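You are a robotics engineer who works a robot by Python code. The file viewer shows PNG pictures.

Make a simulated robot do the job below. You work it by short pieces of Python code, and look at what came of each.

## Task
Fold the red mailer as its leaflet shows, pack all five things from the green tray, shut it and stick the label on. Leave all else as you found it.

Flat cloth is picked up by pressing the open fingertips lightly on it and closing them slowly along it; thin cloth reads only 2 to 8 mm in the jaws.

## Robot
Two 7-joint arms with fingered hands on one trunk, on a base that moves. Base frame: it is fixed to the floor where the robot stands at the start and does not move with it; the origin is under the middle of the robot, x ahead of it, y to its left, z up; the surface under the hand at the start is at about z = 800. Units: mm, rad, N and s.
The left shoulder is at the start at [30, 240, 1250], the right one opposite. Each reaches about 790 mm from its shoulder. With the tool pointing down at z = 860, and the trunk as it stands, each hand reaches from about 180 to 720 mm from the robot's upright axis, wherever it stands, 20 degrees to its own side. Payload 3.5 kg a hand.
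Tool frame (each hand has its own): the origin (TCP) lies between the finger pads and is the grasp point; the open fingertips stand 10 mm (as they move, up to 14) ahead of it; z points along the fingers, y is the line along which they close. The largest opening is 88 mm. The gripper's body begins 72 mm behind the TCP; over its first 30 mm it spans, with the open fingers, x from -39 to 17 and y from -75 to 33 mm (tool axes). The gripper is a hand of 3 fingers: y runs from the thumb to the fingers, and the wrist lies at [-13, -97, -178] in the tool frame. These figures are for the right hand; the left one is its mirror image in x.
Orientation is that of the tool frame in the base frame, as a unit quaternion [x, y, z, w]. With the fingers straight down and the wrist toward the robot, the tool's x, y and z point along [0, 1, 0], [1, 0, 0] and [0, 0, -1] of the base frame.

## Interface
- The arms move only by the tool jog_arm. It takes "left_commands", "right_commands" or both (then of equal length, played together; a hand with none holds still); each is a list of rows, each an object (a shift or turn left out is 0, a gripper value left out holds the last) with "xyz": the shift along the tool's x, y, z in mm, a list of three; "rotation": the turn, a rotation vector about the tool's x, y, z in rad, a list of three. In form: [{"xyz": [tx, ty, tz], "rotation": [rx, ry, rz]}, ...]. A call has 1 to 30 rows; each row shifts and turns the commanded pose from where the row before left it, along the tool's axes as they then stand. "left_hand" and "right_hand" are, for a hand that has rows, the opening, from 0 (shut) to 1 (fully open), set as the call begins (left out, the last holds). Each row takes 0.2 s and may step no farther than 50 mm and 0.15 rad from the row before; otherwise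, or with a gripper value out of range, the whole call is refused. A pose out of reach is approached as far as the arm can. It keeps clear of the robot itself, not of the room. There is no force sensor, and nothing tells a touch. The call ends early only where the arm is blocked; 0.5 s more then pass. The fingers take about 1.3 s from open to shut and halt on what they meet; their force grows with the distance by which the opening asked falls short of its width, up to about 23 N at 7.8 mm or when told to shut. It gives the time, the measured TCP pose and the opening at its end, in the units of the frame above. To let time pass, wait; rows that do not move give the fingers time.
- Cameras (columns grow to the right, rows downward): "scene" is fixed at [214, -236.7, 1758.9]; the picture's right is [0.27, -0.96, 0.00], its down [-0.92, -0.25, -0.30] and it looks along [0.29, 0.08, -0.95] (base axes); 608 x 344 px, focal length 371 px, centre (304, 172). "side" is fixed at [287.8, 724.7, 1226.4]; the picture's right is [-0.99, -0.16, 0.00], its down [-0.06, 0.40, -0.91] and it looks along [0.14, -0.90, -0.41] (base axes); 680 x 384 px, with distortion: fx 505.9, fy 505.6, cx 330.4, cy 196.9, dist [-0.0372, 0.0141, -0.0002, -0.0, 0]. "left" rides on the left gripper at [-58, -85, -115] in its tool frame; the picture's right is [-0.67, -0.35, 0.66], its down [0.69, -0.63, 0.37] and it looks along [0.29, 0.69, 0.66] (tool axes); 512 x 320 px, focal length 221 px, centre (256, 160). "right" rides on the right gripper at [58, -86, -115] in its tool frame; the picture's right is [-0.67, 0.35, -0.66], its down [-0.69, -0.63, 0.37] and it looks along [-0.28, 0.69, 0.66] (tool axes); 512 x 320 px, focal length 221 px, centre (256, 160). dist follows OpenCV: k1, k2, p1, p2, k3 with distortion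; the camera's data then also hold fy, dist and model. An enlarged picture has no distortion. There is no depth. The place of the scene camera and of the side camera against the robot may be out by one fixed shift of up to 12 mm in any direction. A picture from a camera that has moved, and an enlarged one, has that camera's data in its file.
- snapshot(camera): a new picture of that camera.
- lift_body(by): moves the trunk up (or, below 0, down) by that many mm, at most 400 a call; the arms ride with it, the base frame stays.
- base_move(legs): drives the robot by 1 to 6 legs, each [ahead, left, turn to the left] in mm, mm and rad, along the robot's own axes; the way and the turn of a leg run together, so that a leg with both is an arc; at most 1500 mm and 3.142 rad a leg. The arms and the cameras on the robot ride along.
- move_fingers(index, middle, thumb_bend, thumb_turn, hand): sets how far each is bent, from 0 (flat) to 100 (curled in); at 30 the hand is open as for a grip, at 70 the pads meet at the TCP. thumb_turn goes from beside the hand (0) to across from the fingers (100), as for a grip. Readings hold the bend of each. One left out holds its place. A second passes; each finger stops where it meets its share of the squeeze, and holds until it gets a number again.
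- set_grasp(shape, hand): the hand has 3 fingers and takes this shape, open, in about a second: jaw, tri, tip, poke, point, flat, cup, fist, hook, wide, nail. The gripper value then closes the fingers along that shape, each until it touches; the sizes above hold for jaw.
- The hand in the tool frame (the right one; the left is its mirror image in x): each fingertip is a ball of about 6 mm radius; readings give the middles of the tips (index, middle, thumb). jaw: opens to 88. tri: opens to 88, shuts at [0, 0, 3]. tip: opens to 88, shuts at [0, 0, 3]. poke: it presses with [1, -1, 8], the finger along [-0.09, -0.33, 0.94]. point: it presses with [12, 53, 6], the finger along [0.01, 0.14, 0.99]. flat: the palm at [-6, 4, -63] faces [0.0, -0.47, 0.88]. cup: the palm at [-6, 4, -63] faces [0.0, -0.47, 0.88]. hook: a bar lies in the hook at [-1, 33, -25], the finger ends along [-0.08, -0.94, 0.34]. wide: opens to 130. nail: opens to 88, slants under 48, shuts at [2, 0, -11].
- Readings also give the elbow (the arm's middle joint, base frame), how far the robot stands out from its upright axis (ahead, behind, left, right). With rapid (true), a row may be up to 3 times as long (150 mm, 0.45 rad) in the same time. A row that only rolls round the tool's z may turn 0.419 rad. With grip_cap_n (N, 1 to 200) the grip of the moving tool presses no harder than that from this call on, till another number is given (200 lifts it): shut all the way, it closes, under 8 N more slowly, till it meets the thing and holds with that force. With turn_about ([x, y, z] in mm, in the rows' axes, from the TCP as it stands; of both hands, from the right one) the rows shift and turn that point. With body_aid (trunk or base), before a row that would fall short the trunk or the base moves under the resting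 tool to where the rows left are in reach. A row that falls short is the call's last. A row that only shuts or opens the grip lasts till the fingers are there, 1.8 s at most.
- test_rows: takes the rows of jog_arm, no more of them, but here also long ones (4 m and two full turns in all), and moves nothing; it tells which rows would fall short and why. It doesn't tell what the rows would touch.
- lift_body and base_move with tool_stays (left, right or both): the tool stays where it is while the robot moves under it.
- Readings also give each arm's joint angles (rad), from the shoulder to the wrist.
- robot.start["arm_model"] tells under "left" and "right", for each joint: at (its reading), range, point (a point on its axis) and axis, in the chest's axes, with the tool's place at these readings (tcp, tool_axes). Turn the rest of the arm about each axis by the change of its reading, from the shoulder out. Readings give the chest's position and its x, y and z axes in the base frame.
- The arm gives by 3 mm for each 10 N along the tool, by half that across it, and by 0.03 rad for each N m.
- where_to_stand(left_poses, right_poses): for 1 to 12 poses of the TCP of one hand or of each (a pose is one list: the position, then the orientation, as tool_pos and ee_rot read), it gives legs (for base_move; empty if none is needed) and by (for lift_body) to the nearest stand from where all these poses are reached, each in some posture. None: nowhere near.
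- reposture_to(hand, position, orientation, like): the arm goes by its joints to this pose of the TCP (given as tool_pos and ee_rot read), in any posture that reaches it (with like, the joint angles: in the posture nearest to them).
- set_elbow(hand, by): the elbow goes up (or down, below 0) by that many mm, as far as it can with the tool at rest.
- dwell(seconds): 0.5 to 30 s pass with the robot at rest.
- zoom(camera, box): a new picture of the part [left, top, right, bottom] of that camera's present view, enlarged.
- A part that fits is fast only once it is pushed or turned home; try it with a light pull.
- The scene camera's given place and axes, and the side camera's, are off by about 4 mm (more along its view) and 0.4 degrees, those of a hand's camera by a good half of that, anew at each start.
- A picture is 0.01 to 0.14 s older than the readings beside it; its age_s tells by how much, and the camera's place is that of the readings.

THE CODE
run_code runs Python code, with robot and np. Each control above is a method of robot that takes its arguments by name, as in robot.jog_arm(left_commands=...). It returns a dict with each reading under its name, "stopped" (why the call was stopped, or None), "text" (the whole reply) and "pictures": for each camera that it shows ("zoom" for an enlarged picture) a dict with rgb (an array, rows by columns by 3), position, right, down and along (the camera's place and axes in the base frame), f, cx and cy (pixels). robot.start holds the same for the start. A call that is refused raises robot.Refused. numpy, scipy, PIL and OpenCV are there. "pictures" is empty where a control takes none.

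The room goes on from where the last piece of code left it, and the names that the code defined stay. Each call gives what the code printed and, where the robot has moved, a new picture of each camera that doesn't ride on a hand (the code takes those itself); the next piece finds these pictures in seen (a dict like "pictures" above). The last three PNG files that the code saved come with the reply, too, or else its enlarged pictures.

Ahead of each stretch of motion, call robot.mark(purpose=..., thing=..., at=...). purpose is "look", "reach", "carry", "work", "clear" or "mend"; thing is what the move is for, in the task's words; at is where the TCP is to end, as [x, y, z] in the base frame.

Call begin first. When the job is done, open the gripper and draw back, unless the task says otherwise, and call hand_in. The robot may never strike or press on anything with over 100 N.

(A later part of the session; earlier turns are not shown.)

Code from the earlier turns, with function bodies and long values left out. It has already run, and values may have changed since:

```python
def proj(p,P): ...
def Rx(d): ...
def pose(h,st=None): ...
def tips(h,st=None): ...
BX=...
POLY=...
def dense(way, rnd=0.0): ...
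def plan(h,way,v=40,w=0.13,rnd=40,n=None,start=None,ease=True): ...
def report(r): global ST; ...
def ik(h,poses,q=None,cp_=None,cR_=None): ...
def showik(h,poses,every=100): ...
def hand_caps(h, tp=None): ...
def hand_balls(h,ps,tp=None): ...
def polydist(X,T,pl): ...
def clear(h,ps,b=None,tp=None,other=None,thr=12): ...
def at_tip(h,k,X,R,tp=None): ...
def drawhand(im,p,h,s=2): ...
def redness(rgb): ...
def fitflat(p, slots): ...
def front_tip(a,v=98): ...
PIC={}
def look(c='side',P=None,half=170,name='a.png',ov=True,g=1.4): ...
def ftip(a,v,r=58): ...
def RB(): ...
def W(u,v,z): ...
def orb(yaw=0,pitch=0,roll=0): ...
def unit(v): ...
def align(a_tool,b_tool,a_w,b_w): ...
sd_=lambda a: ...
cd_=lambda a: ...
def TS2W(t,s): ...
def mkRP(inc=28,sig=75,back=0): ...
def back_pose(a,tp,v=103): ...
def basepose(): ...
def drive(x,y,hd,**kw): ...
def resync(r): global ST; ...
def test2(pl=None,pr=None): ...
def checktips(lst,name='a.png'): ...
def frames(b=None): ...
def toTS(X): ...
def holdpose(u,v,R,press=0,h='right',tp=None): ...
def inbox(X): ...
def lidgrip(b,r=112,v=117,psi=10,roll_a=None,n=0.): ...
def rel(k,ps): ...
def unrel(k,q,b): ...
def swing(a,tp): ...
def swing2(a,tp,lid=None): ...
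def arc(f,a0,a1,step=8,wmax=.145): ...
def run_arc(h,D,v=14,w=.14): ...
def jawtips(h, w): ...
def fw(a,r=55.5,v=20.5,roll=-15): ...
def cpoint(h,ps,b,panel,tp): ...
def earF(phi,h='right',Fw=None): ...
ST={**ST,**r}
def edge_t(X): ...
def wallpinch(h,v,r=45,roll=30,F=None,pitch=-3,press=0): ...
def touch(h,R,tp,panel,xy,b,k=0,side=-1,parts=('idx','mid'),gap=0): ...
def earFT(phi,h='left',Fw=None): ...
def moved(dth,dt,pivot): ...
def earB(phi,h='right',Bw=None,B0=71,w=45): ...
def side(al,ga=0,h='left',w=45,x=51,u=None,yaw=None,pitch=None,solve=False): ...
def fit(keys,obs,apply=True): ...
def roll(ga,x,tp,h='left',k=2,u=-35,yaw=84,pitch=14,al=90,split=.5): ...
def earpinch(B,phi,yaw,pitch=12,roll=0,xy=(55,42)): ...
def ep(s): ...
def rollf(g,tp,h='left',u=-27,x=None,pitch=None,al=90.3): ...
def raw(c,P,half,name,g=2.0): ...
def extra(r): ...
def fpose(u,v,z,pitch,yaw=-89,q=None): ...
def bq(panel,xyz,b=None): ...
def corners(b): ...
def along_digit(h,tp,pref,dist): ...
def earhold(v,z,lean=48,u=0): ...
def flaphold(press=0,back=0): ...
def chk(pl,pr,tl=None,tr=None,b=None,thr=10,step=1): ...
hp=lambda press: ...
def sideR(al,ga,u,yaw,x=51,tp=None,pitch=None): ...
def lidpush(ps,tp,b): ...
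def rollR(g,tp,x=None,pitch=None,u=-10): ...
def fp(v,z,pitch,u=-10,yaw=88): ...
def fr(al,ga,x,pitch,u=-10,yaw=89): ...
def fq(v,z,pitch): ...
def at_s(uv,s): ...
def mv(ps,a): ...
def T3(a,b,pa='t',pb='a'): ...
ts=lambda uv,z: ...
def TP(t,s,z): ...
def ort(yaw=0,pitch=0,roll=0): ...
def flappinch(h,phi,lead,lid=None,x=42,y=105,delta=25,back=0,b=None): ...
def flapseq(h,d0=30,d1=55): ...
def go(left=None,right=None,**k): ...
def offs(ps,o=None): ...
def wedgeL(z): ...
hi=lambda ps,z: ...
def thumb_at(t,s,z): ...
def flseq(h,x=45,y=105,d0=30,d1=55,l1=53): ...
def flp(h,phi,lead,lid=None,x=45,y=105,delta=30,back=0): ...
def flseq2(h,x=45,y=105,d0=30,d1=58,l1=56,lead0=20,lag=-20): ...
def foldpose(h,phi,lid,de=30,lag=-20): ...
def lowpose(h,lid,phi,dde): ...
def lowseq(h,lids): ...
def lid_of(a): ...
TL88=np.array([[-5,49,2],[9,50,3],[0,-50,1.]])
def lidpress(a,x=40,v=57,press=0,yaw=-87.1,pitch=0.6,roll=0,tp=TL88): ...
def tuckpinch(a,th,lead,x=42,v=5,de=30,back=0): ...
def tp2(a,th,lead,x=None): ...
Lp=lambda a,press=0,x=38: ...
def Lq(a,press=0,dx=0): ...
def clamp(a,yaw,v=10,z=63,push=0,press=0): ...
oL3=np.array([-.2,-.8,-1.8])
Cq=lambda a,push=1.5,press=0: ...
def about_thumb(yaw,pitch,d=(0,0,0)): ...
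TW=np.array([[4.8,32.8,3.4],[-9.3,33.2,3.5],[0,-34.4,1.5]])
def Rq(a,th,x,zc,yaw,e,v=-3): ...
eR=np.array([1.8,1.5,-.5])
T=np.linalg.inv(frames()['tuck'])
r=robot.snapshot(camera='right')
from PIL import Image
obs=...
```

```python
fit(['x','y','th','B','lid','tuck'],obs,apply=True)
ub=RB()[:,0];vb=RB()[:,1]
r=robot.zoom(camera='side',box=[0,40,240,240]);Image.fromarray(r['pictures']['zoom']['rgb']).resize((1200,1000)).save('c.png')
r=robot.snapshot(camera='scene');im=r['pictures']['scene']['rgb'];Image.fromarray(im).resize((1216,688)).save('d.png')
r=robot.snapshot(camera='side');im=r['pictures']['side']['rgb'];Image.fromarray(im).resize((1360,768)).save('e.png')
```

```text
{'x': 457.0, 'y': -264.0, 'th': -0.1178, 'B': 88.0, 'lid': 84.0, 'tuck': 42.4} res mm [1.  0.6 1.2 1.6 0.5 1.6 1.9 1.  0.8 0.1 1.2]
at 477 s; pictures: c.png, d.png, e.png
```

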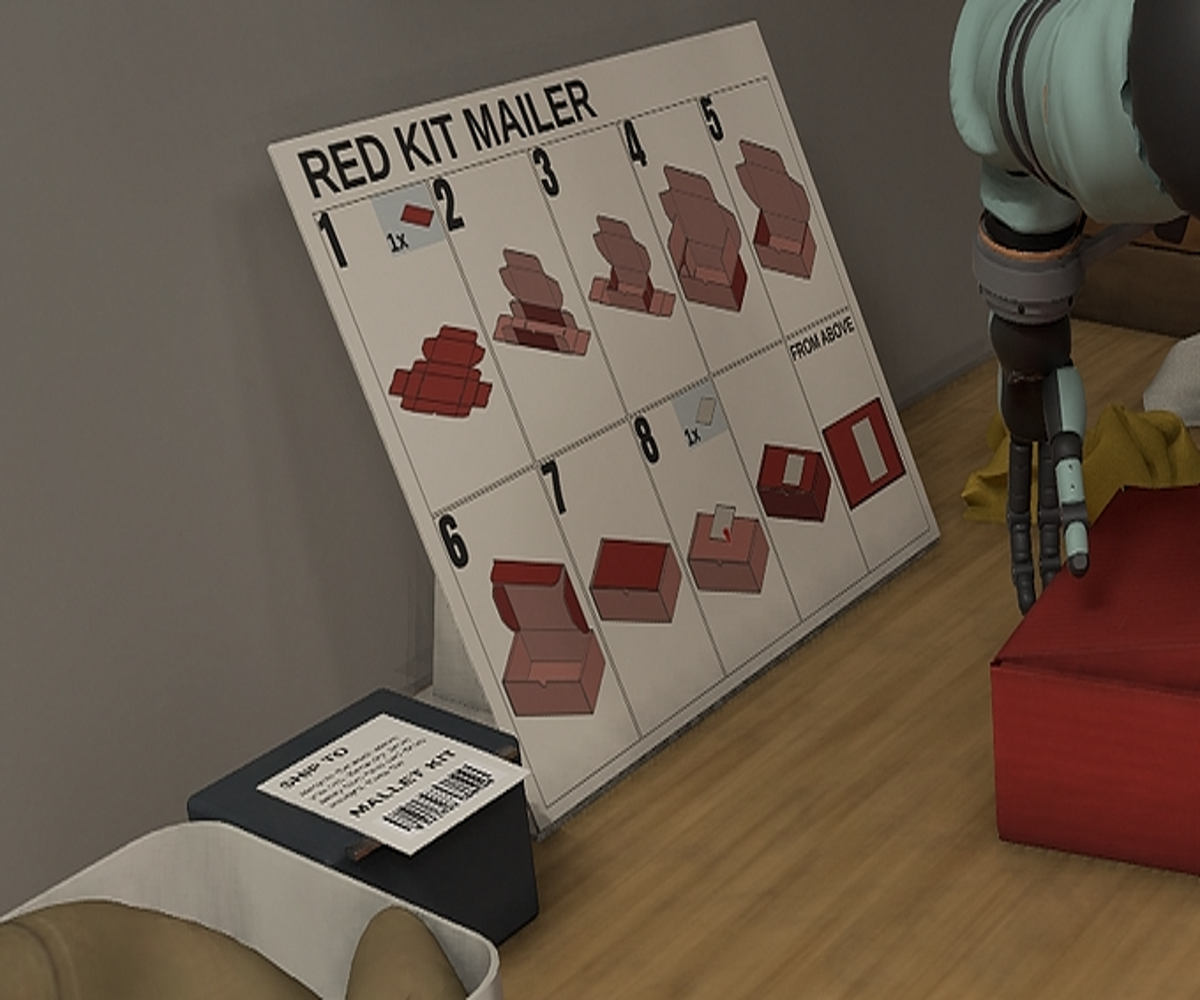

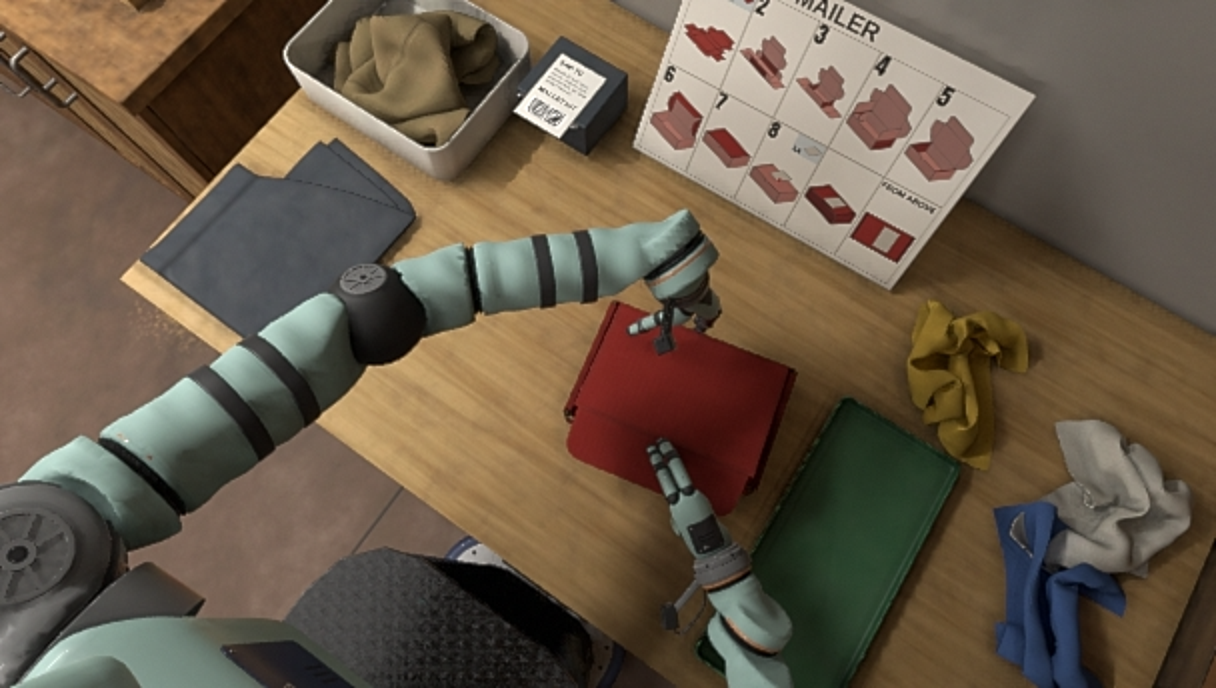

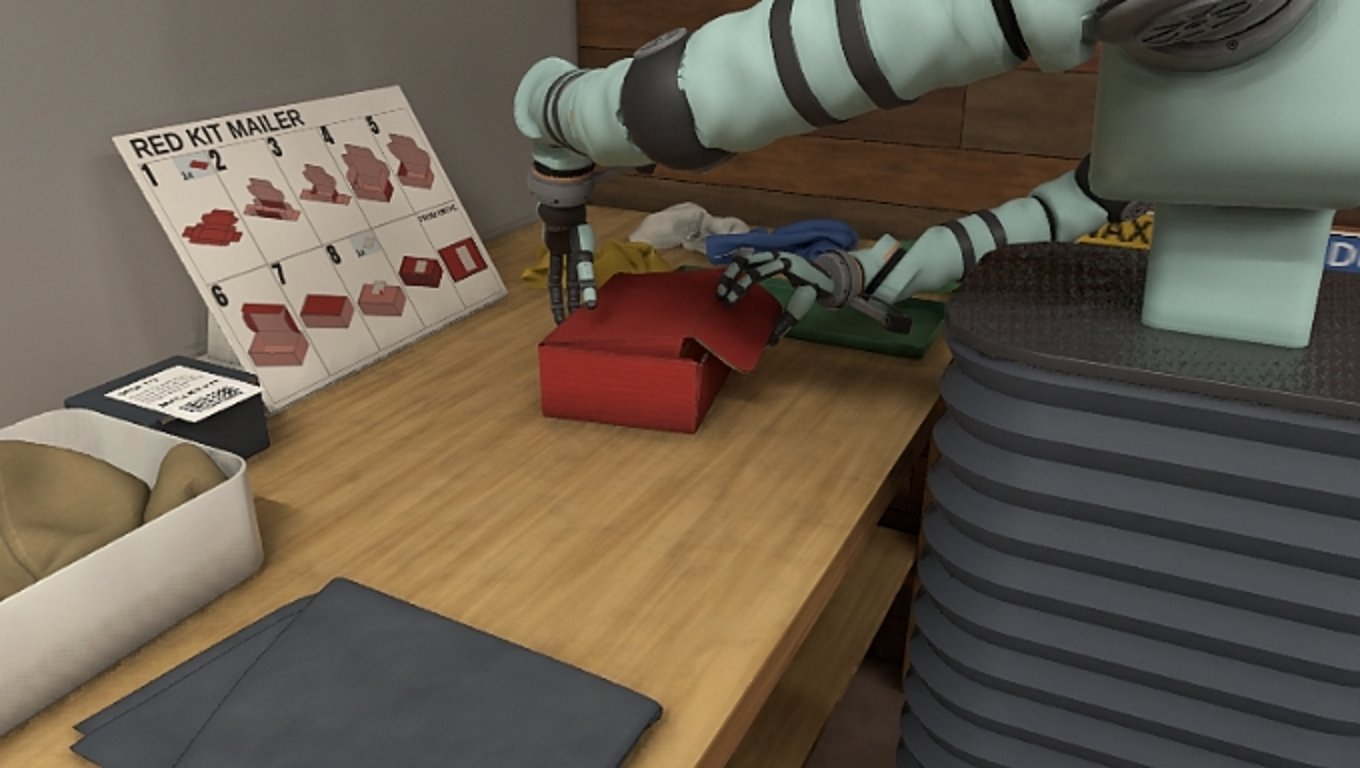

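```python
def Pq(a,th,lag,x=53,v=0,de=50,off=0):
    T=frames({**BX,'lid':lid_of(a),'tuck':th})['tuck'];X=(T@np.array([x,v,-off,1.]))[:3];A=T[:3,:3]
    z=-cd_(de)*A[:,0]+sd_(de)*A[:,1];y=-A[:,2];R=np.stack([np.cross(y,z),y,z],1)@Rx(lag)
    return (X-R@np.array([0,0,3.]),R)
def desc(h,ps):
    P,R=ps;m=1 if h=='right' else -1
    w=P+R@np.array([-13*m,-97,-178]);c=P+R@np.array([58*m,-86,-115]);zb=RB().T@R[:,2];xb=RB().T@R[:,0]
    return f"tcp {np.round(inbox(P),0)} wrist {np.round(inbox(w),0)} cam {np.round(inbox(c),0)} z-el {np.degrees(np.arcsin(zb[2])):.0f} z-yaw {np.degrees(np.arctan2(zb[1],zb[0])):.0f} x-el {np.degrees(np.arcsin(xb[2])):.0f}"
print(lid_of(29), desc('right',pose('right')))
print('tips R',[np.round(inbox(t),1) for t in tips('right')])
print('tips L',[np.round(inbox(t),1) for t in tips('left')])
Tt=np.linalg.inv(frames()['tuck']);print([np.round((Tt@np.r_[t,1])[:3],1) for t in tips('right')])
TC=jawtips('right',5)
for a,th,lag in[(29,40,10),(29,40,20),(38,70,25),(47,100,30),(47,100,38),(47,106,38),(52,106,35),(55,106,35),(55,106,30),(60,106,25),(60,130,38)]:
    for de in (50,58):
        p=Pq(a,th,lag,de=de);print(a,th,lag,de,desc('right',p),'|',clear('right',p,{'lid':lid_of(a),'tuck':th},TC,thr=20))
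```

```text
63.01667382885013 tcp [-95. -10.  72.] wrist [-226. -164.   86.] cam [-236.  -73.   62.] z-el -33 z-yaw 46 x-el 0
tips R [array([-85.2,   7.7,  97.3]), array([-73.5,  -1.2,  99.7]), array([-108.4,  -21.9,   39.6])]
tips L [array([88.9,  4.6, 64.3]), array([96.7, 13.7, 63.7]), array([ 37.5,  81.9, 109. ])]
[array([ 11.9,   7.7, -10.5]), array([ 0.9, -1.2, -5.8]), array([ 63.6, -21.9,  24.1])]
29 40 10 50 tcp [-106.   -2.  137.] wrist [-205. -158.   52.] cam [-218.  -63.   49.] z-el -3 z-yaw 49 x-el -8 | tuck:mid3 0.5; table:wrist 14.1
29 40 10 58 tcp [-106.   -3.  137.] wrist [-183. -172.   57.] cam [-208.  -80.   51.] z-el -4 z-yaw 57 x-el -9 | tuck:mid3 0.5; table:wrist 18.5
29 40 20 50 tcp [-106.   -2.  138.] wrist [-217. -164.   85.] cam [-229.  -70.   72.] z-el -13 z-yaw 48 x-el -8 | tuck:mid3 0.0
29 40 20 58 tcp [-106.   -2.  138.] wrist [-193. -179.   90.] cam [-218.  -88.   74.] z-el -14 z-yaw 55 x-el -9 | tuck:mid3 0.0
38 70 25 50 tcp [-86.  -2. 139.] wrist [-181. -165.   64.] cam [-185.  -72.   43.] z-el -3 z-yaw 44 x-el -24 | tuck:th2 -1.3; table:cam 19.4
38 70 25 58 tcp [-86.  -2. 139.] wrist [-161. -181.   77.] cam [-175.  -91.   49.] z-el -6 z-yaw 51 x-el -27 | tuck:th2 -2.1
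47 100 30 50 tcp [-57.  -2. 141.] wrist [-134. -166.   48.] cam [-126.  -74.   22.] z-el 8 z-yaw 42 x-el -38 | F:ring -0.3; tuck:th2 -2.9; eFR:ring 4.4; oR:ring 9.7; sR:ring 11.9; iR:ring 11.4; table:cam -1.2
47 100 30 58 tcp [-57.  -2. 142.] wrist [-119. -181.   68.] cam [-119.  -92.   32.] z-el 4 z-yaw 47 x-el -43 | F:ring 3.5; tuck:th2 -4.0; eFR:ring 4.7; oR:ring 2.7; sR:ring 4.8; iR:ring 6.6; table:cam 8.9
47 100 38 50 tcp [-58.  -2. 142.] wrist [-155. -163.   67.] cam [-142.  -75.   34.] z-el 2 z-yaw 37 x-el -38 | F:ring 17.6; tuck:th3 -4.7; table:cam 11.4
47 100 38 58 tcp [-57.  -2. 142.] wrist [-141. -178.   86.] cam [-135.  -93.   44.] z-el -2 z-yaw 42 x-el -43 | F:ring 19.6; tuck:th2 -7.2
47 106 38 50 tcp [-53.  -2. 138.] wrist [-142. -163.   54.] cam [-126.  -75.   23.] z-el 7 z-yaw 37 x-el -41 | F:ring 4.5; tuck:th3 -4.7; eFR:ring 8.8; oR:ring 13.9; sR:ring 15.8; iR:ring 15.5; table:cam -0.5
47 106 38 58 tcp [-53.  -2. 139.] wrist [-130. -178.   74.] cam [-120.  -93.   33.] z-el 2 z-yaw 42 x-el -47 | F:ring 8.6; tuck:th2 -7.2; eFR:ring 10.5; oR:ring 10.0; sR:ring 12.2; iR:ring 13.5; table:cam 10.4
52 106 35 50 tcp [-47.  -2. 150.] wrist [-135. -165.   66.] cam [-123.  -75.   36.] z-el 5 z-yaw 39 x-el -38 | F:ring 5.1; tuck:th2 -4.2; eFR:ring 7.4; oR:ring 9.9; sR:ring 12.4; iR:ring 12.9; table:cam 13.0
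52 106 35 58 tcp [-47.  -2. 150.] wrist [-121. -180.   86.] cam [-117.  -93.   46.] z-el 1 z-yaw 44 x-el -43 | F:wrist 10.9; tuck:th2 -6.2; eFR:wrist 12.0; oR:wrist 11.3; sR:wrist 14.1; iR:wrist 17.2
55 106 35 50 tcp [-43.  -2. 156.] wrist [-135. -165.   77.] cam [-125.  -75.   47.] z-el 3 z-yaw 39 x-el -37 | F:wrist 9.5; tuck:th2 -4.2; eFR:wrist 11.1; oR:wrist 12.7; sR:wrist 16.0; iR:ring 17.3
55 106 35 58 tcp [-42.  -2. 156.] wrist [-120. -180.   96.] cam [-118.  -93.   56.] z-el -1 z-yaw 44 x-el -41 | F:wrist 16.2; tuck:th2 -6.2; eFR:wrist 17.5; oR:wrist 16.1; sR:wrist 18.3
55 106 30 50 tcp [-43.  -2. 156.] wrist [-122. -166.   65.] cam [-115.  -74.   39.] z-el 7 z-yaw 42 x-el -37 | F:wrist -2.7; tuck:th2 -2.9; eFR:wrist -1.5; oR:wrist -0.1; sR:ring 3.7; iR:ring 4.7; table:cam 15.7
55 106 30 58 tcp [-42.  -2. 156.] wrist [-107. -181.   84.] cam [-108.  -92.   48.] z-el 2 z-yaw 47 x-el -41 | F:wrist 5.9; tuck:th2 -4.0; flR:ring 18.8; eFR:wrist 6.7; oR:wrist 4.4; sR:wrist 6.6; iR:wrist 10.3
60 106 25 50 tcp [-35.  -2. 166.] wrist [-109. -165.   71.] cam [-107.  -72.   49.] z-el 7 z-yaw 44 x-el -33 | F:wrist -8.1; tuck:th2 -1.3; eFR:wrist -6.9; oR:wrist -7.6; sR:wrist -4.7; iR:wrist -1.8
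60 106 25 58 tcp [-35.  -2. 166.] wrist [ -92. -181.   88.] cam [-99. -91.  57.] z-el 3 z-yaw 50 x-el -38 | F:cam -0.9; tuck:th2 -2.1; flR:ring 15.3; eFR:camarm 7.3; oR:wrist 3.3; sR:wrist 4.1; iR:wrist 8.1
60 130 38 50 tcp [-16.  -2. 154.] wrist [ -88. -163.   54.] cam [-66. -75.  26.] z-el 15 z-yaw 39 x-el -46 | base:cam -0.4; F:wrist -21.7; tuck:th3 -4.7; eFR:wrist -23.1; oR:wrist -26.4; sR:wrist -23.7; iR:wrist -19.5; table:cam 2.6
60 130 38 58 tcp [-16.  -2. 154.] wrist [ -80. -178.   76.] cam [-62. -93.  37.] z-el 10 z-yaw 43 x-el -53 | base:cam 11.6; F:cam -3.8; tuck:th2 -7.2; flR:ring 10.7; eFR:camarm -6.0; oR:wrist -8.4; sR:wrist -8.1; iR:camarm -9.1; table:cam 14.6
at 477 s; pictures: none, as the robot has not moved
```

```python
for a,th,lag in[(44,106,45),(44,106,50),(47,106,45),(50,106,42),(50,106,45),(52,108,45),(47,106,50)]:
    for de in (45,52):
        p=Pq(a,th,lag,de=de,x=55);s=test2(None,[p]) if False else ''
        print(a,th,lag,de,desc('right',p),'|',clear('right',p,{'lid':lid_of(a),'tuck':th},jawtips('right',10),thr=25))
print(oL3,eR,TW)
for a in (31,40,47,50,53):
    for yaw in(-52,-62,-70,-78,-85):
        try:
            ps,p,q=clamp(a,yaw,v=8,z=64)
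            o=ik('left',[ps]);print(a,yaw,round(p,1),np.round(q,0),desc('left',ps),np.round(o[0][0],2),round(o[0][3],3))
        except Exception as e: print(a,yaw,e)
```

```text
44 106 45 45 tcp [-57.  -2. 130.] wrist [-168. -148.   43.] cam [-142.  -61.   14.] z-el 6 z-yaw 30 x-el -39 | F:th1 16.3; tuck:th3 -2.7; table:cam -9.0
44 106 45 52 tcp [-57.  -2. 130.] wrist [-159. -163.   60.] cam [-138.  -78.   22.] z-el 3 z-yaw 34 x-el -44 | F:ring 15.5; tuck:th3 -3.7; eFR:ring 20.7; table:cam -0.7
44 106 50 45 tcp [-57.  -1. 130.] wrist [-181. -144.   55.] cam [-152.  -59.   22.] z-el 2 z-yaw 27 x-el -39 | F:th1 19.9; tuck:th3 -3.8; table:cam -1.1
44 106 50 52 tcp [-57.  -2. 130.] wrist [-172. -158.   71.] cam [-148.  -76.   29.] z-el -1 z-yaw 30 x-el -44 | F:th1 23.4; tuck:th3 -5.1; table:cam 6.9
47 106 45 45 tcp [-54.  -2. 137.] wrist [-169. -148.   56.] cam [-145.  -61.   26.] z-el 4 z-yaw 30 x-el -37 | F:ring 20.6; tuck:th3 -2.7; table:cam 2.9
47 106 45 52 tcp [-54.  -2. 137.] wrist [-160. -163.   73.] cam [-140.  -78.   33.] z-el 1 z-yaw 34 x-el -42 | F:ring 20.0; tuck:th3 -3.7; eFR:ring 24.0; table:cam 10.9
50 106 42 45 tcp [-51.  -2. 144.] wrist [-162. -150.   62.] cam [-141.  -62.   33.] z-el 4 z-yaw 32 x-el -36 | F:ring 17.7; tuck:th3 -2.1; table:cam 9.8
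50 106 42 52 tcp [-51.  -2. 144.] wrist [-152. -165.   78.] cam [-136.  -79.   40.] z-el 0 z-yaw 36 x-el -41 | F:ring 19.1; tuck:th3 -2.8; eFR:ring 21.6; oR:ring 23.9; table:cam 17.6
50 106 45 45 tcp [-51.  -2. 144.] wrist [-170. -148.   69.] cam [-147.  -61.   38.] z-el 1 z-yaw 30 x-el -36 | F:ring 24.2; tuck:th3 -2.7; table:cam 14.9
50 106 45 52 tcp [-51.  -2. 144.] wrist [-159. -163.   85.] cam [-142.  -78.   45.] z-el -2 z-yaw 34 x-el -41 | tuck:th3 -3.7; table:cam 22.6
52 108 45 45 tcp [-47.  -1. 147.] wrist [-166. -148.   73.] cam [-143.  -61.   41.] z-el 1 z-yaw 30 x-el -36 | F:ring 23.0; tuck:th3 -2.7; table:cam 18.2
52 108 45 52 tcp [-47.  -2. 147.] wrist [-155. -163.   88.] cam [-138.  -78.   48.] z-el -2 z-yaw 34 x-el -41 | tuck:th3 -3.7
47 106 50 45 tcp [-54.  -1. 137.] wrist [-182. -144.   69.] cam [-154.  -59.   34.] z-el -0 z-yaw 27 x-el -37 | tuck:th3 -3.8; table:cam 11.3
47 106 50 52 tcp [-54.  -2. 137.] wrist [-172. -158.   84.] cam [-150.  -76.   41.] z-el -3 z-yaw 30 x-el -42 | tuck:th3 -5.1; table:cam 19.1
[-0.2 -0.8 -1.8] [ 1.8  1.5 -0.5] [[  4.8  32.8   3.4]
 [ -9.3  33.2   3.5]
 [  0.  -34.4   1.5]]
31 -52 -26.9 [55. 80. -8.] tcp [64. 45. 88.] wrist [ 71.  57. 290.] cam [  3.  29. 229.] z-el -63 z-yaw 128 x-el 0 [ 1.26  0.19 -1.04  0.77 -2.48  1.53  2.75] 0.0
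31 -62 -22.4 [41. 91. -8.] tcp [70. 50. 84.] wrist [ 71.  75. 286.] cam [  2.  54. 223.] z-el -68 z-yaw 118 x-el 0 [ 1.22  0.24 -1.02  0.86 -2.43  1.45  2.61] 0.0
31 -70 -18.3 [28. 98. -8.] tcp [75. 53. 81.] wrist [ 75.  91. 280.] cam [  5.  76. 217.] z-el -72 z-yaw 110 x-el 0 [ 1.18  0.28 -1.    0.89 -2.36  1.38  2.46] 0.0
31 -78 -13.8 [ 14. 103.  -8.] tcp [81. 55. 77.] wrist [ 83. 108. 273.] cam [ 13.  98. 210.] z-el -76 z-yaw 102 x-el 0 [ 1.16  0.3  -0.97  0.88 -2.27  1.32  2.27] 0.0
31 -85 -9.7 [  0. 105.  -8.] tcp [87. 56. 74.] wrist [ 94. 123. 266.] cam [ 24. 116. 202.] z-el -80 z-yaw 95 x-el 0 [ 1.15  0.3  -0.94  0.83 -2.15  1.28  2.06] 0.0
40 -52 -32.7 [58. 76. -8.] tcp [66. 43. 92.] wrist [ 85.  39. 294.] cam [ 14.  15. 235.] z-el -57 z-yaw 128 x-el 0 [ 1.37  0.04 -1.06  0.44 -2.41  1.57  2.59] 0.001
40 -62 -27.0 [45. 88. -8.] tcp [71. 48. 88.] wrist [ 80.  59. 290.] cam [  8.  42. 229.] z-el -63 z-yaw 118 x-el 0 [ 1.29  0.17 -1.05  0.7  -2.4   1.5   2.54] 0.0
40 -70 -21.6 [32. 96. -8.] tcp [76. 52. 84.] wrist [ 79.  80. 285.] cam [  8.  67. 222.] z-el -68 z-yaw 110 x-el 0 [ 1.23  0.24 -1.02  0.81 -2.36  1.42  2.43] 0.001
40 -78 -15.5 [ 17. 102.  -8.] tcp [82. 55. 79.] wrist [ 85. 102. 276.] cam [ 14.  94. 213.] z-el -74 z-yaw 102 x-el 0 [ 1.18  0.28 -0.98  0.85 -2.27  1.34  2.27] 0.0
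40 -85 -9.8 [  2. 105.  -8.] tcp [87. 56. 74.] wrist [ 94. 122. 266.] cam [ 24. 116. 202.] z-el -80 z-yaw 95 x-el 0 [ 1.15  0.3  -0.94  0.83 -2.15  1.28  2.06] 0.0
47 -52 -37.8 [62. 72. -8.] tcp [67. 41. 95.] wrist [ 98.  23. 295.] cam [ 23.   3. 239.] z-el -52 z-yaw 128 x-el 0 [ 1.47 -0.11 -1.13  0.08 -2.29  1.57  2.43] 0.182
47 -62 -31.2 [49. 85. -8.] tcp [72. 46. 91.] wrist [ 87.  44. 293.] cam [ 14.  32. 234.] z-el -59 z-yaw 118 x-el 0 [ 1.36  0.06 -1.08  0.46 -2.36  1.54  2.43] 0.0
47 -70 -24.7 [36. 94. -8.] tcp [76. 51. 86.] wrist [ 84.  68. 288.] cam [ 11.  59. 226.] z-el -65 z-yaw 110 x-el 0 [ 1.27  0.19 -1.05  0.71 -2.35  1.46  2.39] 0.0
47 -78 -17.2 [ 19. 101.  -8.] tcp [82. 54. 80.] wrist [ 86.  96. 279.] cam [ 15.  89. 215.] z-el -73 z-yaw 102 x-el 0 [ 1.2   0.26 -1.    0.82 -2.27  1.36  2.26] 0.0
47 -85 -10.0 [  3. 105.  -8.] tcp [87. 56. 74.] wrist [ 95. 122. 266.] cam [ 24. 115. 202.] z-el -80 z-yaw 95 x-el 0 [ 1.15  0.3  -0.94  0.82 -2.15  1.28  2.06] 0.0
50 -52 -40.2 [64. 70. -8.] tcp [68. 40. 97.] wrist [103.  15. 295.] cam [ 28.  -3. 240.] z-el -50 z-yaw 128 x-el 0 [ 1.45 -0.05 -1.2   0.23 -2.27  1.63  2.49] 0.068
50 -62 -33.2 [51. 83. -8.] tcp [72. 46. 92.] wrist [ 91.  37. 294.] cam [ 17.  26. 236.] z-el -57 z-yaw 118 x-el 0 [ 1.43 -0.05 -1.08  0.2  -2.31  1.52  2.31] 0.005
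50 -70 -26.3 [38. 93. -8.] tcp [76. 50. 87.] wrist [ 86.  62. 290.] cam [ 13.  55. 228.] z-el -64 z-yaw 110 x-el 0 [ 1.3   0.16 -1.06  0.65 -2.34  1.48  2.37] 0.001
50 -78 -18.1 [ 21. 101.  -8.] tcp [82. 54. 81.] wrist [ 87.  93. 280.] cam [ 15.  87. 217.] z-el -72 z-yaw 102 x-el 0 [ 1.21  0.25 -1.    0.8  -2.28  1.37  2.25] 0.0
50 -85 -10.2 [  3. 105.  -8.] tcp [87. 56. 74.] wrist [ 95. 121. 267.] cam [ 24. 115. 203.] z-el -80 z-yaw 95 x-el 0 [ 1.15  0.3  -0.94  0.82 -2.15  1.28  2.06] 0.0
53 -52 -42.7 [66. 68. -8.] tcp [69. 38. 98.] wrist [110.   8. 295.] cam [ 32.  -9. 241.] z-el -47 z-yaw 128 x-el 0 [ 1.49 -0.09 -1.42  0.14 -2.04  1.64  2.44] 0.294
53 -62 -35.4 [53. 81. -8.] tcp [73. 45. 94.] wrist [ 95.  29. 295.] cam [ 20.  20. 237.] z-el -55 z-yaw 118 x-el 0 [ 1.47 -0.11 -1.13  0.08 -2.25  1.53  2.26] 0.026
53 -70 -28.0 [40. 91. -8.] tcp [77. 49. 88.] wrist [ 88.  56. 291.] cam [ 15.  50. 230.] z-el -62 z-yaw 110 x-el 0 [ 1.33  0.12 -1.08  0.56 -2.33  1.5   2.33] 0.0
53 -78 -19.1 [ 22. 100.  -8.] tcp [82. 54. 82.] wrist [ 88.  89. 282.] cam [ 16.  84. 218.] z-el -71 z-yaw 102 x-el 0 [ 1.23  0.24 -1.01  0.77 -2.28  1.39  2.25] 0.0
53 -85 -10.4 [  4. 105.  -8.] tcp [87. 56. 74.] wrist [ 95. 120. 267.] cam [ 24. 115. 203.] z-el -80 z-yaw 95 x-el 0 [ 1.15  0.29 -0.95  0.82 -2.15  1.29  2.06] 0.0
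at 477 s; pictures: none, as the robot has not moved
```

```python
pA=offs(Pq(31,42,20,x=55,de=50),np.array([2.,1,-0.5]))
pr=plan('right',[pA],v=42,w=0.12)
print(len(pr));chk(None,pr,tr=jawtips('right',45),b=[{'lid':lid_of(a),'tuck':42} for a in np.linspace(9,31,len(pr))],thr=8)
robot.mark(purpose='reach',thing="the red mailer's front tuck",at=[float(x) for x in pA[0]])
r=go(right=pr,rh=38/88)
raw('side',W(0,0,90),150,'a.png');raw('scene',W(0,0,90),150,'b.png')
r=robot.snapshot(camera='right');Image.fromarray(r['pictures']['right']['rgb']).resize((1024,640)).save('c.png')
```

```text
5
0 L  | R lid:mid3 0.7; tuck:th2 -8.5
1 L  | R tuck:th2 -9.1
2 L  | R tuck:th2 -4.1
3 L  | R tuck:th2 1.8
left pos [ 522.6 -228.   887.2] err [0.99 0.52 1.4 ] rot [-0.007, -0.004, -0.004] w 80.6 bend [36.0, 30.0, 34.0, 97.0] elbow [381.0, 30.2, 1133.7]
right pos [ 352.5 -253.4  941.5] err [-1.53 -0.64  0.12] rot [-0.001, 0.004, -0.003] w 28.2 bend [56.0, 56.0, 57.0, 100.0] elbow [-44.3, -468.1, 969.7]
t 478.1 chest [-6.7, -66.3, 1231.0]
at 480 s; pictures: scene, side, a.png, b.png, c.png
```

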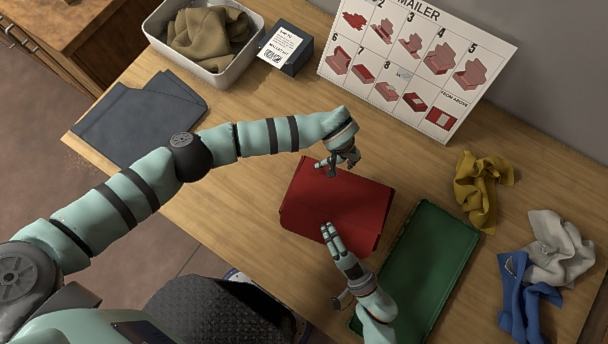

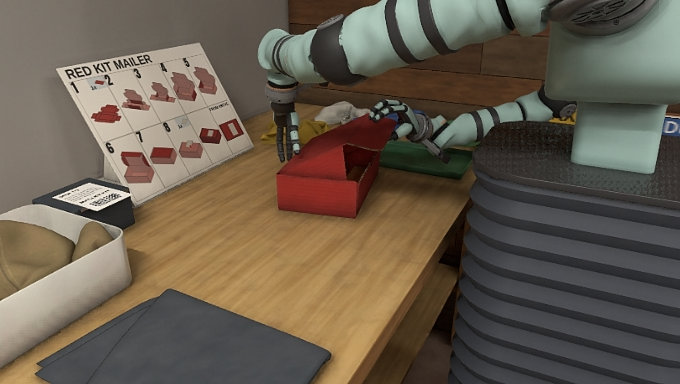

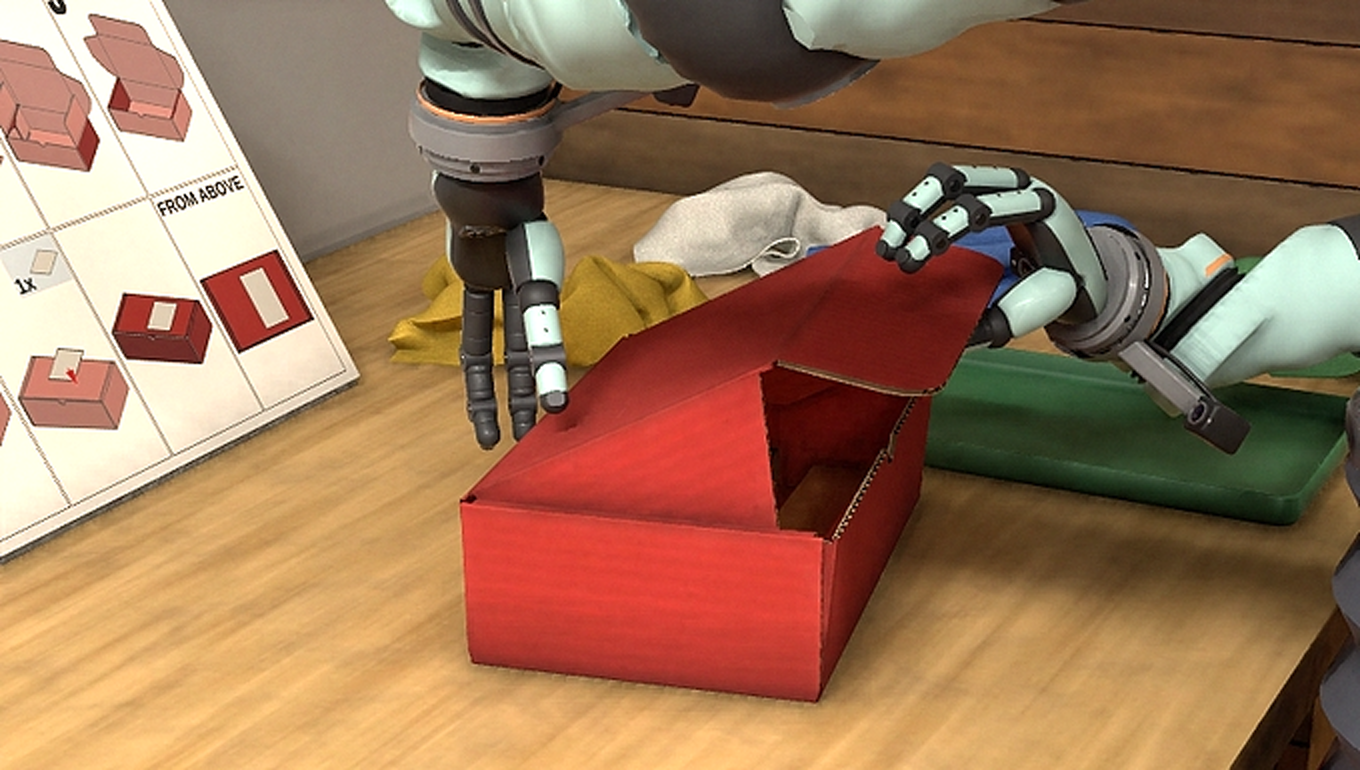

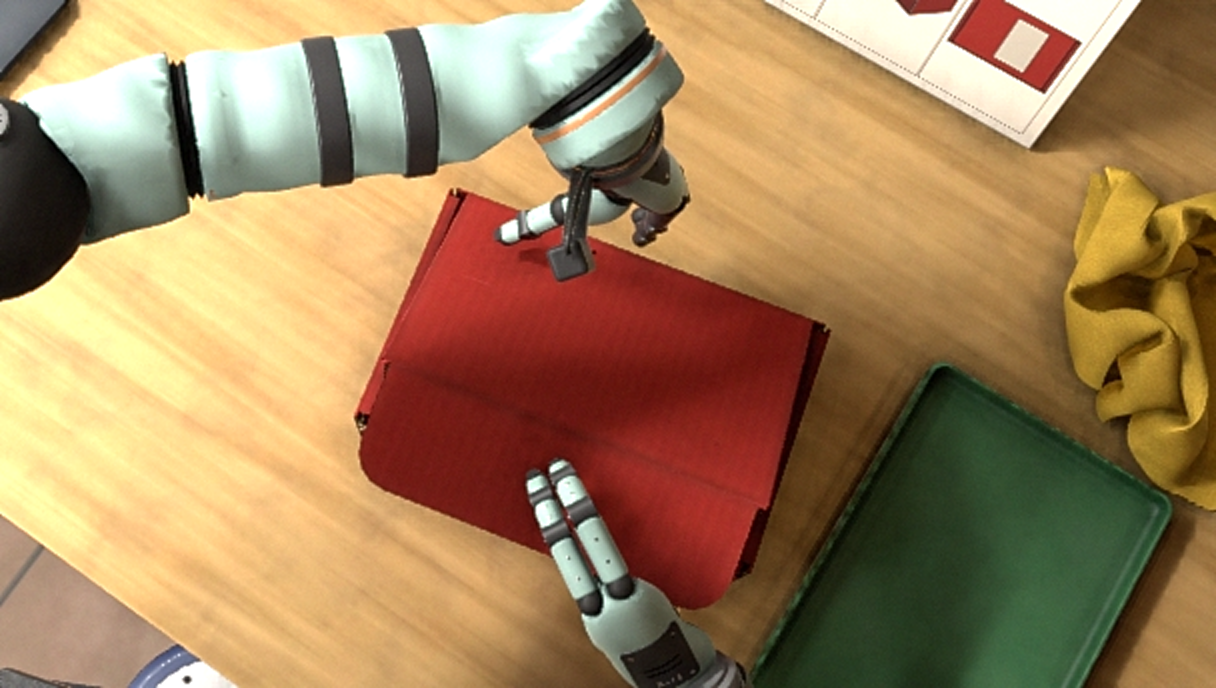

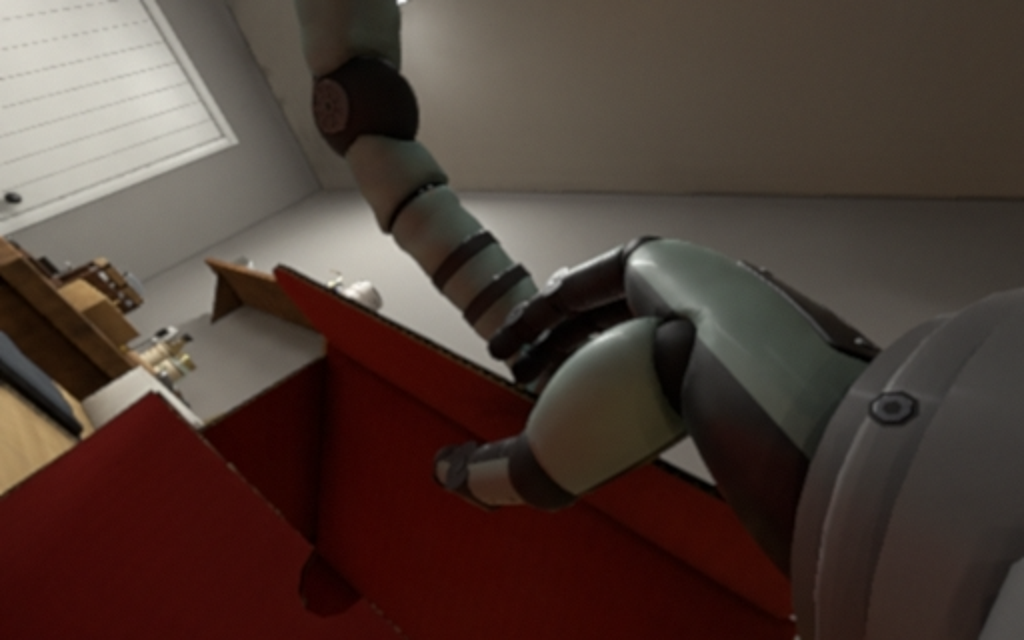

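```python
obs=[('a','oL',(74,-77.5,-1.5),(460,502)),('a','oL',(74,77.5,-1.5),(822,540)),('a','base',(77.5,124.2,-1.5),(471,662)),('a','base',(-77.5,124.2,-1.5),(818,701)),('a','lid',(150,112.5,-1.5),(775,364)),
('b','oL',(74,-77.5,-1.5),(452,188)),('b','oL',(74,77.5,-1.5),(355,414)),('b','oR',(74,77.5,-1.5),(831,330)),('b','lid',(150,112.5,0),(382,360)),('b','lid',(150,-112.5,0),(770,510)),('a','tuck',(67,88,0),(944,383)),('a','lid',(150,-112.5,-1.5),(880,227))]
fit(['x','y','th','B','lid','tuck'],obs,apply=True)
ub=RB()[:,0];vb=RB()[:,1]
print('a',180-BX['B']-BX['lid'])
def rel():
    Tt=np.linalg.inv(frames()['tuck']);Tl=np.linalg.inv(frames()['lid']);TB=np.linalg.inv(frames()['B'])
    print('R tips box',[np.round(inbox(t),1) for t in tips('right')]);print('R tips tuck',[np.round((Tt@np.r_[t,1])[:3],1) for t in tips('right')])
    print('L tips box',[np.round(inbox(t),1) for t in tips('left')]);print('L idx on B',np.round((TB@np.r_[tips('left')[0],1])[:3],1),'thumb on lid',np.round((Tl@np.r_[tips('left')[2],1])[:3],1))
    H=frames()['lid'];print('Dc',[round(float(np.hypot(*(Tl@np.r_[t,1])[[0,2]])),1) for t in tips('right')[:2]])
rel()
look('side',W(0,0,90),150,'c.png');look('scene',W(0,0,90),150,'d.png')
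```

```text
{'x': 442.8, 'y': -259.5, 'th': -0.1077, 'B': 88.3, 'lid': 64.5, 'tuck': 35.0} res mm [1.  0.9 1.3 1.7 1.  0.5 0.7 0.8 0.8 2.  1.1 0.8]
a 27.17997558603615
R tips box [array([-90.5,   8.9, 159.6]), array([-80.3,  -1.9, 163.2]), array([-89.6,  -8.1, 119.5])]
R tips tuck [array([ 33.1,   8.9, -21.3]), array([ 22.5,  -1.9, -23.5]), array([37.7, -8.1, 18.5])]
L tips box [array([89.5,  6.1, 65.3]), array([108.2,   9. ,  62.5]), array([ 50.6,  78.3, 108.1])]
L idx on B [ 64.2   6.1 -11.1] thumb on lid [ 40.3  78.3 -17.1]
Dc [189.4, 182.0]
at 483 s; pictures: c.png, d.png
```

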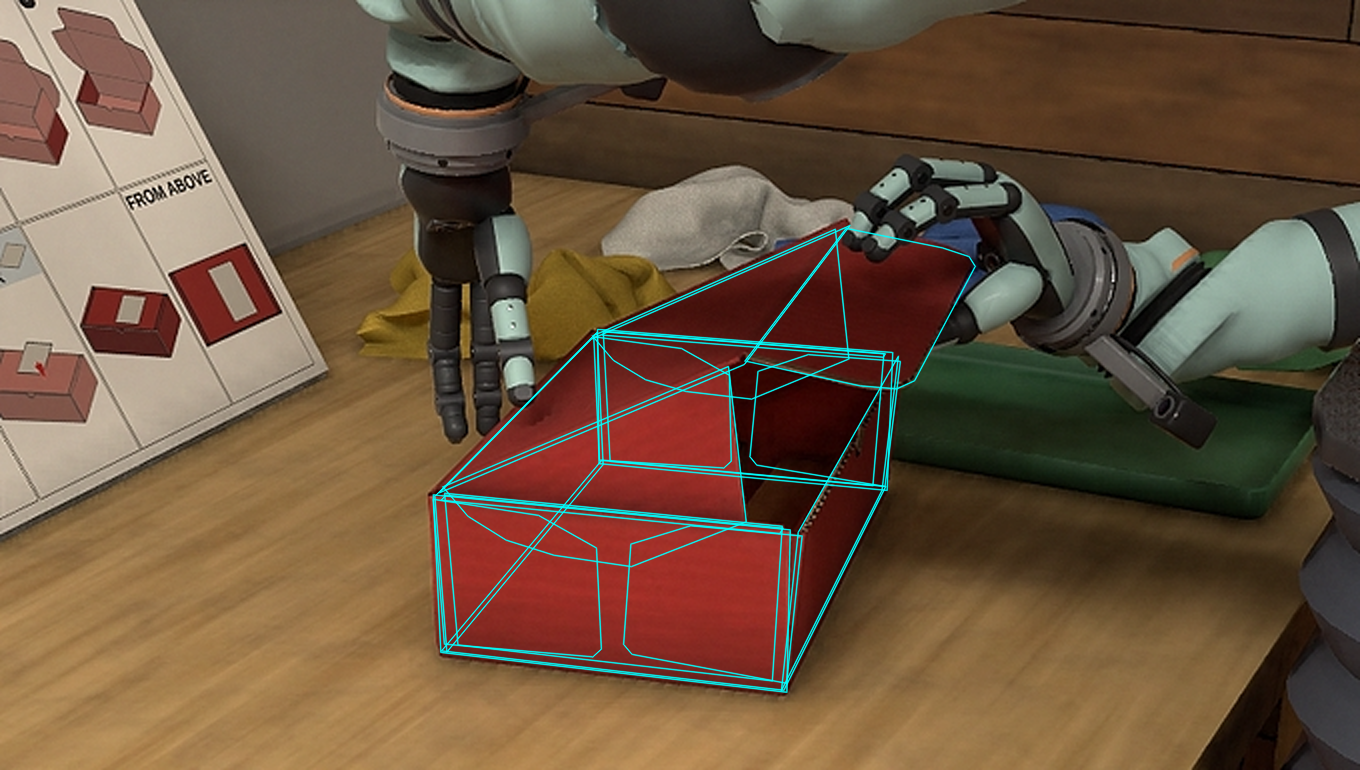

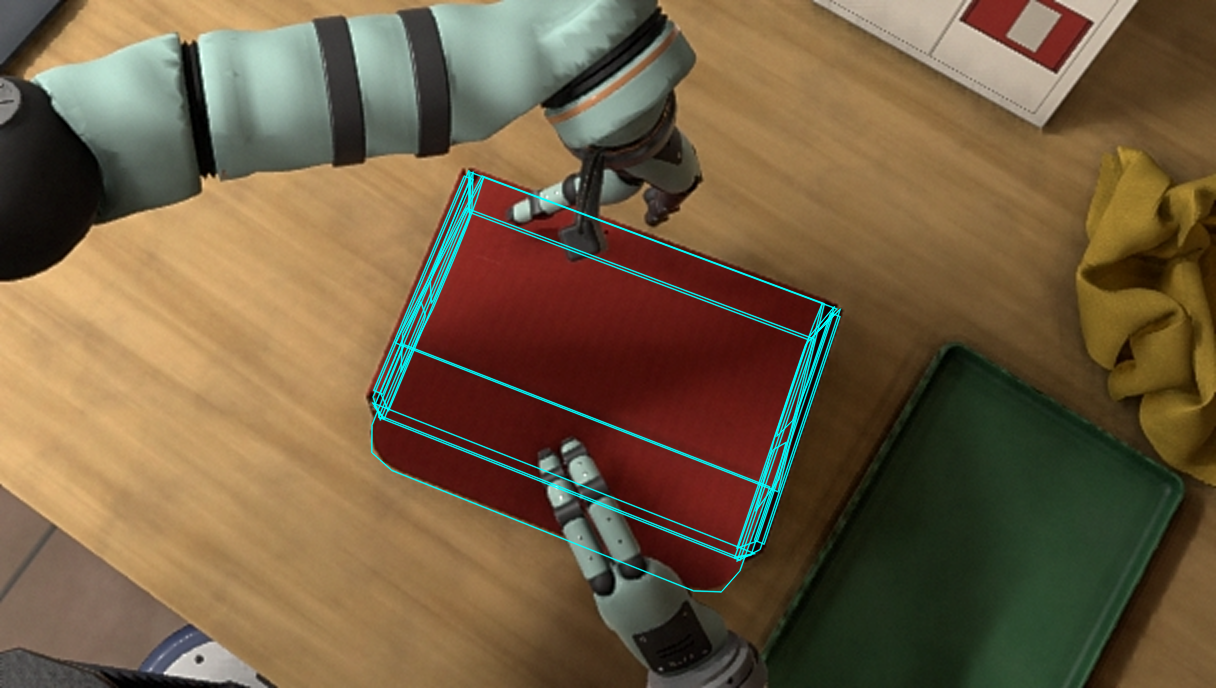

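```python
r=robot.snapshot(camera='left');print(r['text'][:1500]);Image.fromarray(r['pictures']['left']['rgb']).resize((1024,640)).save('c.png')
print(ST['left_fingertips'],ST['right_fingertips'])
print(clear('right',pose('right'),thr=25));print(clear('left',pose('left'),thr=25))
r=robot.zoom(camera='right',box=[200,130,360,260]);Image.fromarray(r['pictures']['zoom']['rgb']).resize((960,780)).save('d.png')
raw('side',pose('right')[0],60,'a.png')
```

```text
taken
[[-7.2, 41.7, 3.8], [10.0, 50.0, 2.9], [-0.1, -50.5, 1.6]] [[5.6, 20.7, 4.8], [-9.6, 21.8, 3.1], [-0.4, -22.3, 2.3]]
tuck:th1 1.6
B:idx3 3.4; lid:idx3 6.5
at 486 s; pictures: c.png, d.png, a.png
```

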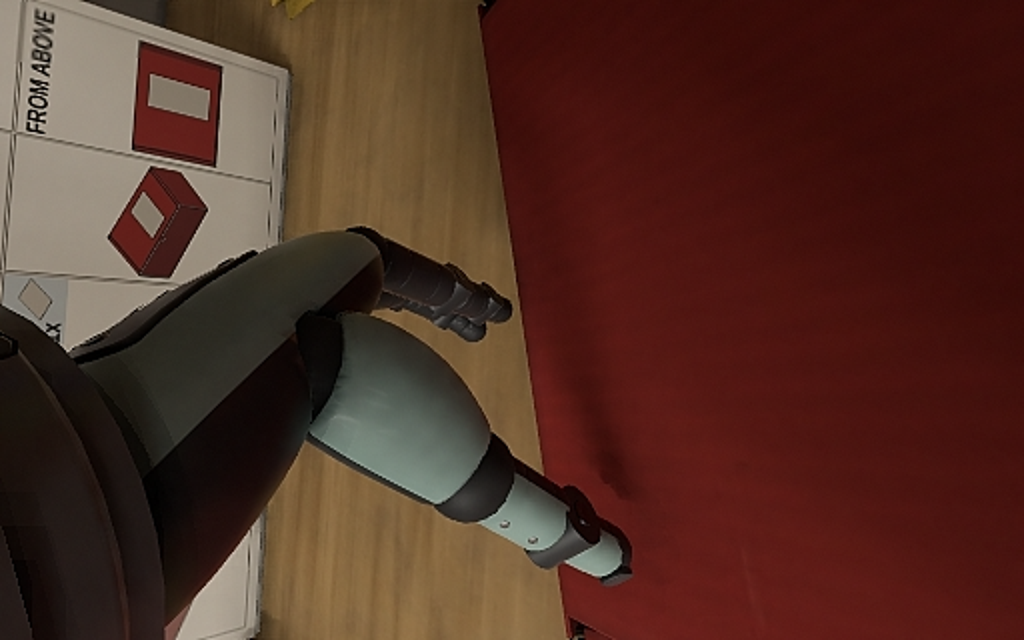

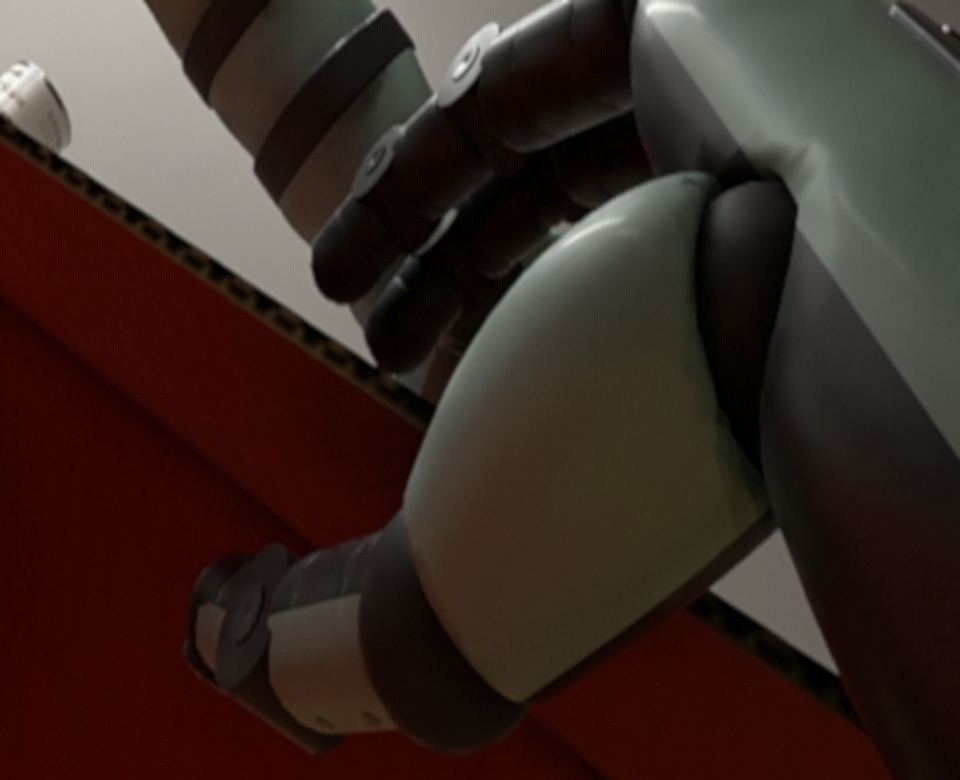

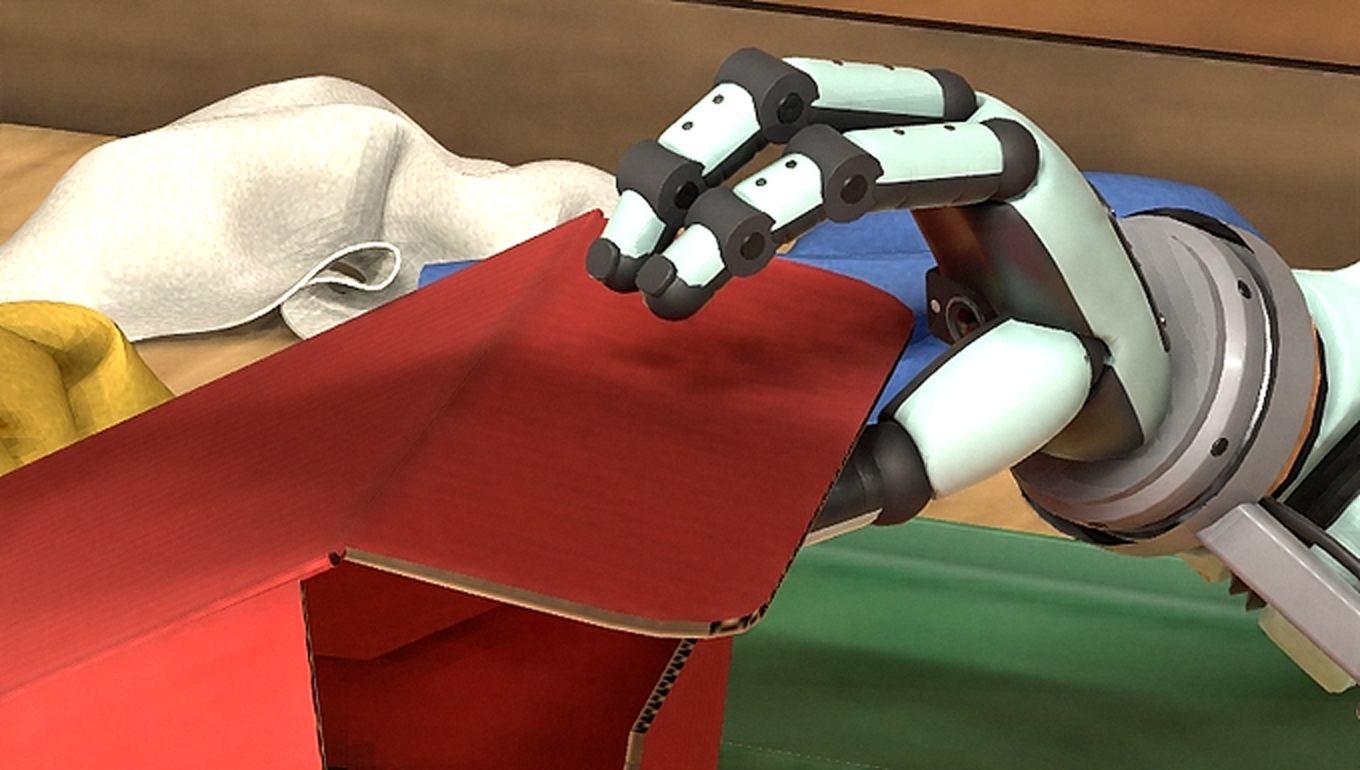

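```python
eR2=np.array([1.7,0.7,0.])
pA=offs(Pq(27.2,41,20,x=55,de=50),eR2)
def Lsw(yaw,pitch,push=1.0,v=6,z=64):
    I=(frames()['B']@np.array([z-1.5,v,-(7.7-push),1]))[:3];R=orb(yaw,pitch);return offs((I-R@TL88[0],R),oL3)
pL=Lsw(-70,-28.5,push=0.5)
Tl=np.linalg.inv(frames({**BX,'lid':lid_of(52)})['lid']);print(np.round((Tl@np.r_[pL[0]+pL[1]@TL88[2],1])[:3],1))
pr=plan('right',[pA],v=25,w=0.1,n=5);pl=plan('left',[pL],v=25,w=0.1,n=5)
chk(pl,pr,tl=TL88,b={'tuck':41},thr=6)
print(desc('right',pA),desc('left',pL));print(test2(pl,pr))
```

```text
[39.2 88.2 -7.6]
0 L  | R tuck:th1 -0.2
1 L B:idx3 4.9; lid:idx2 5.8 | R tuck:th1 3.9
2 L B:idx2 2.7; lid:idx2 3.3 | R 
3 L B:idx2 0.2; lid:idx2 0.8 | R 
4 L B:idx2 -0.8; lid:idx2 -0.2 | R 
tcp [-109.   -1.  130.] wrist [-217. -163.   73.] cam [-228.  -69.   59.] z-el -11 z-yaw 47 x-el -11 tcp [76. 46. 87.] wrist [ 88.  51. 290.] cam [ 14.  46. 229.] z-el -61 z-yaw 110 x-el 0
every row is in reach
at 488 s; pictures: scene, side
```

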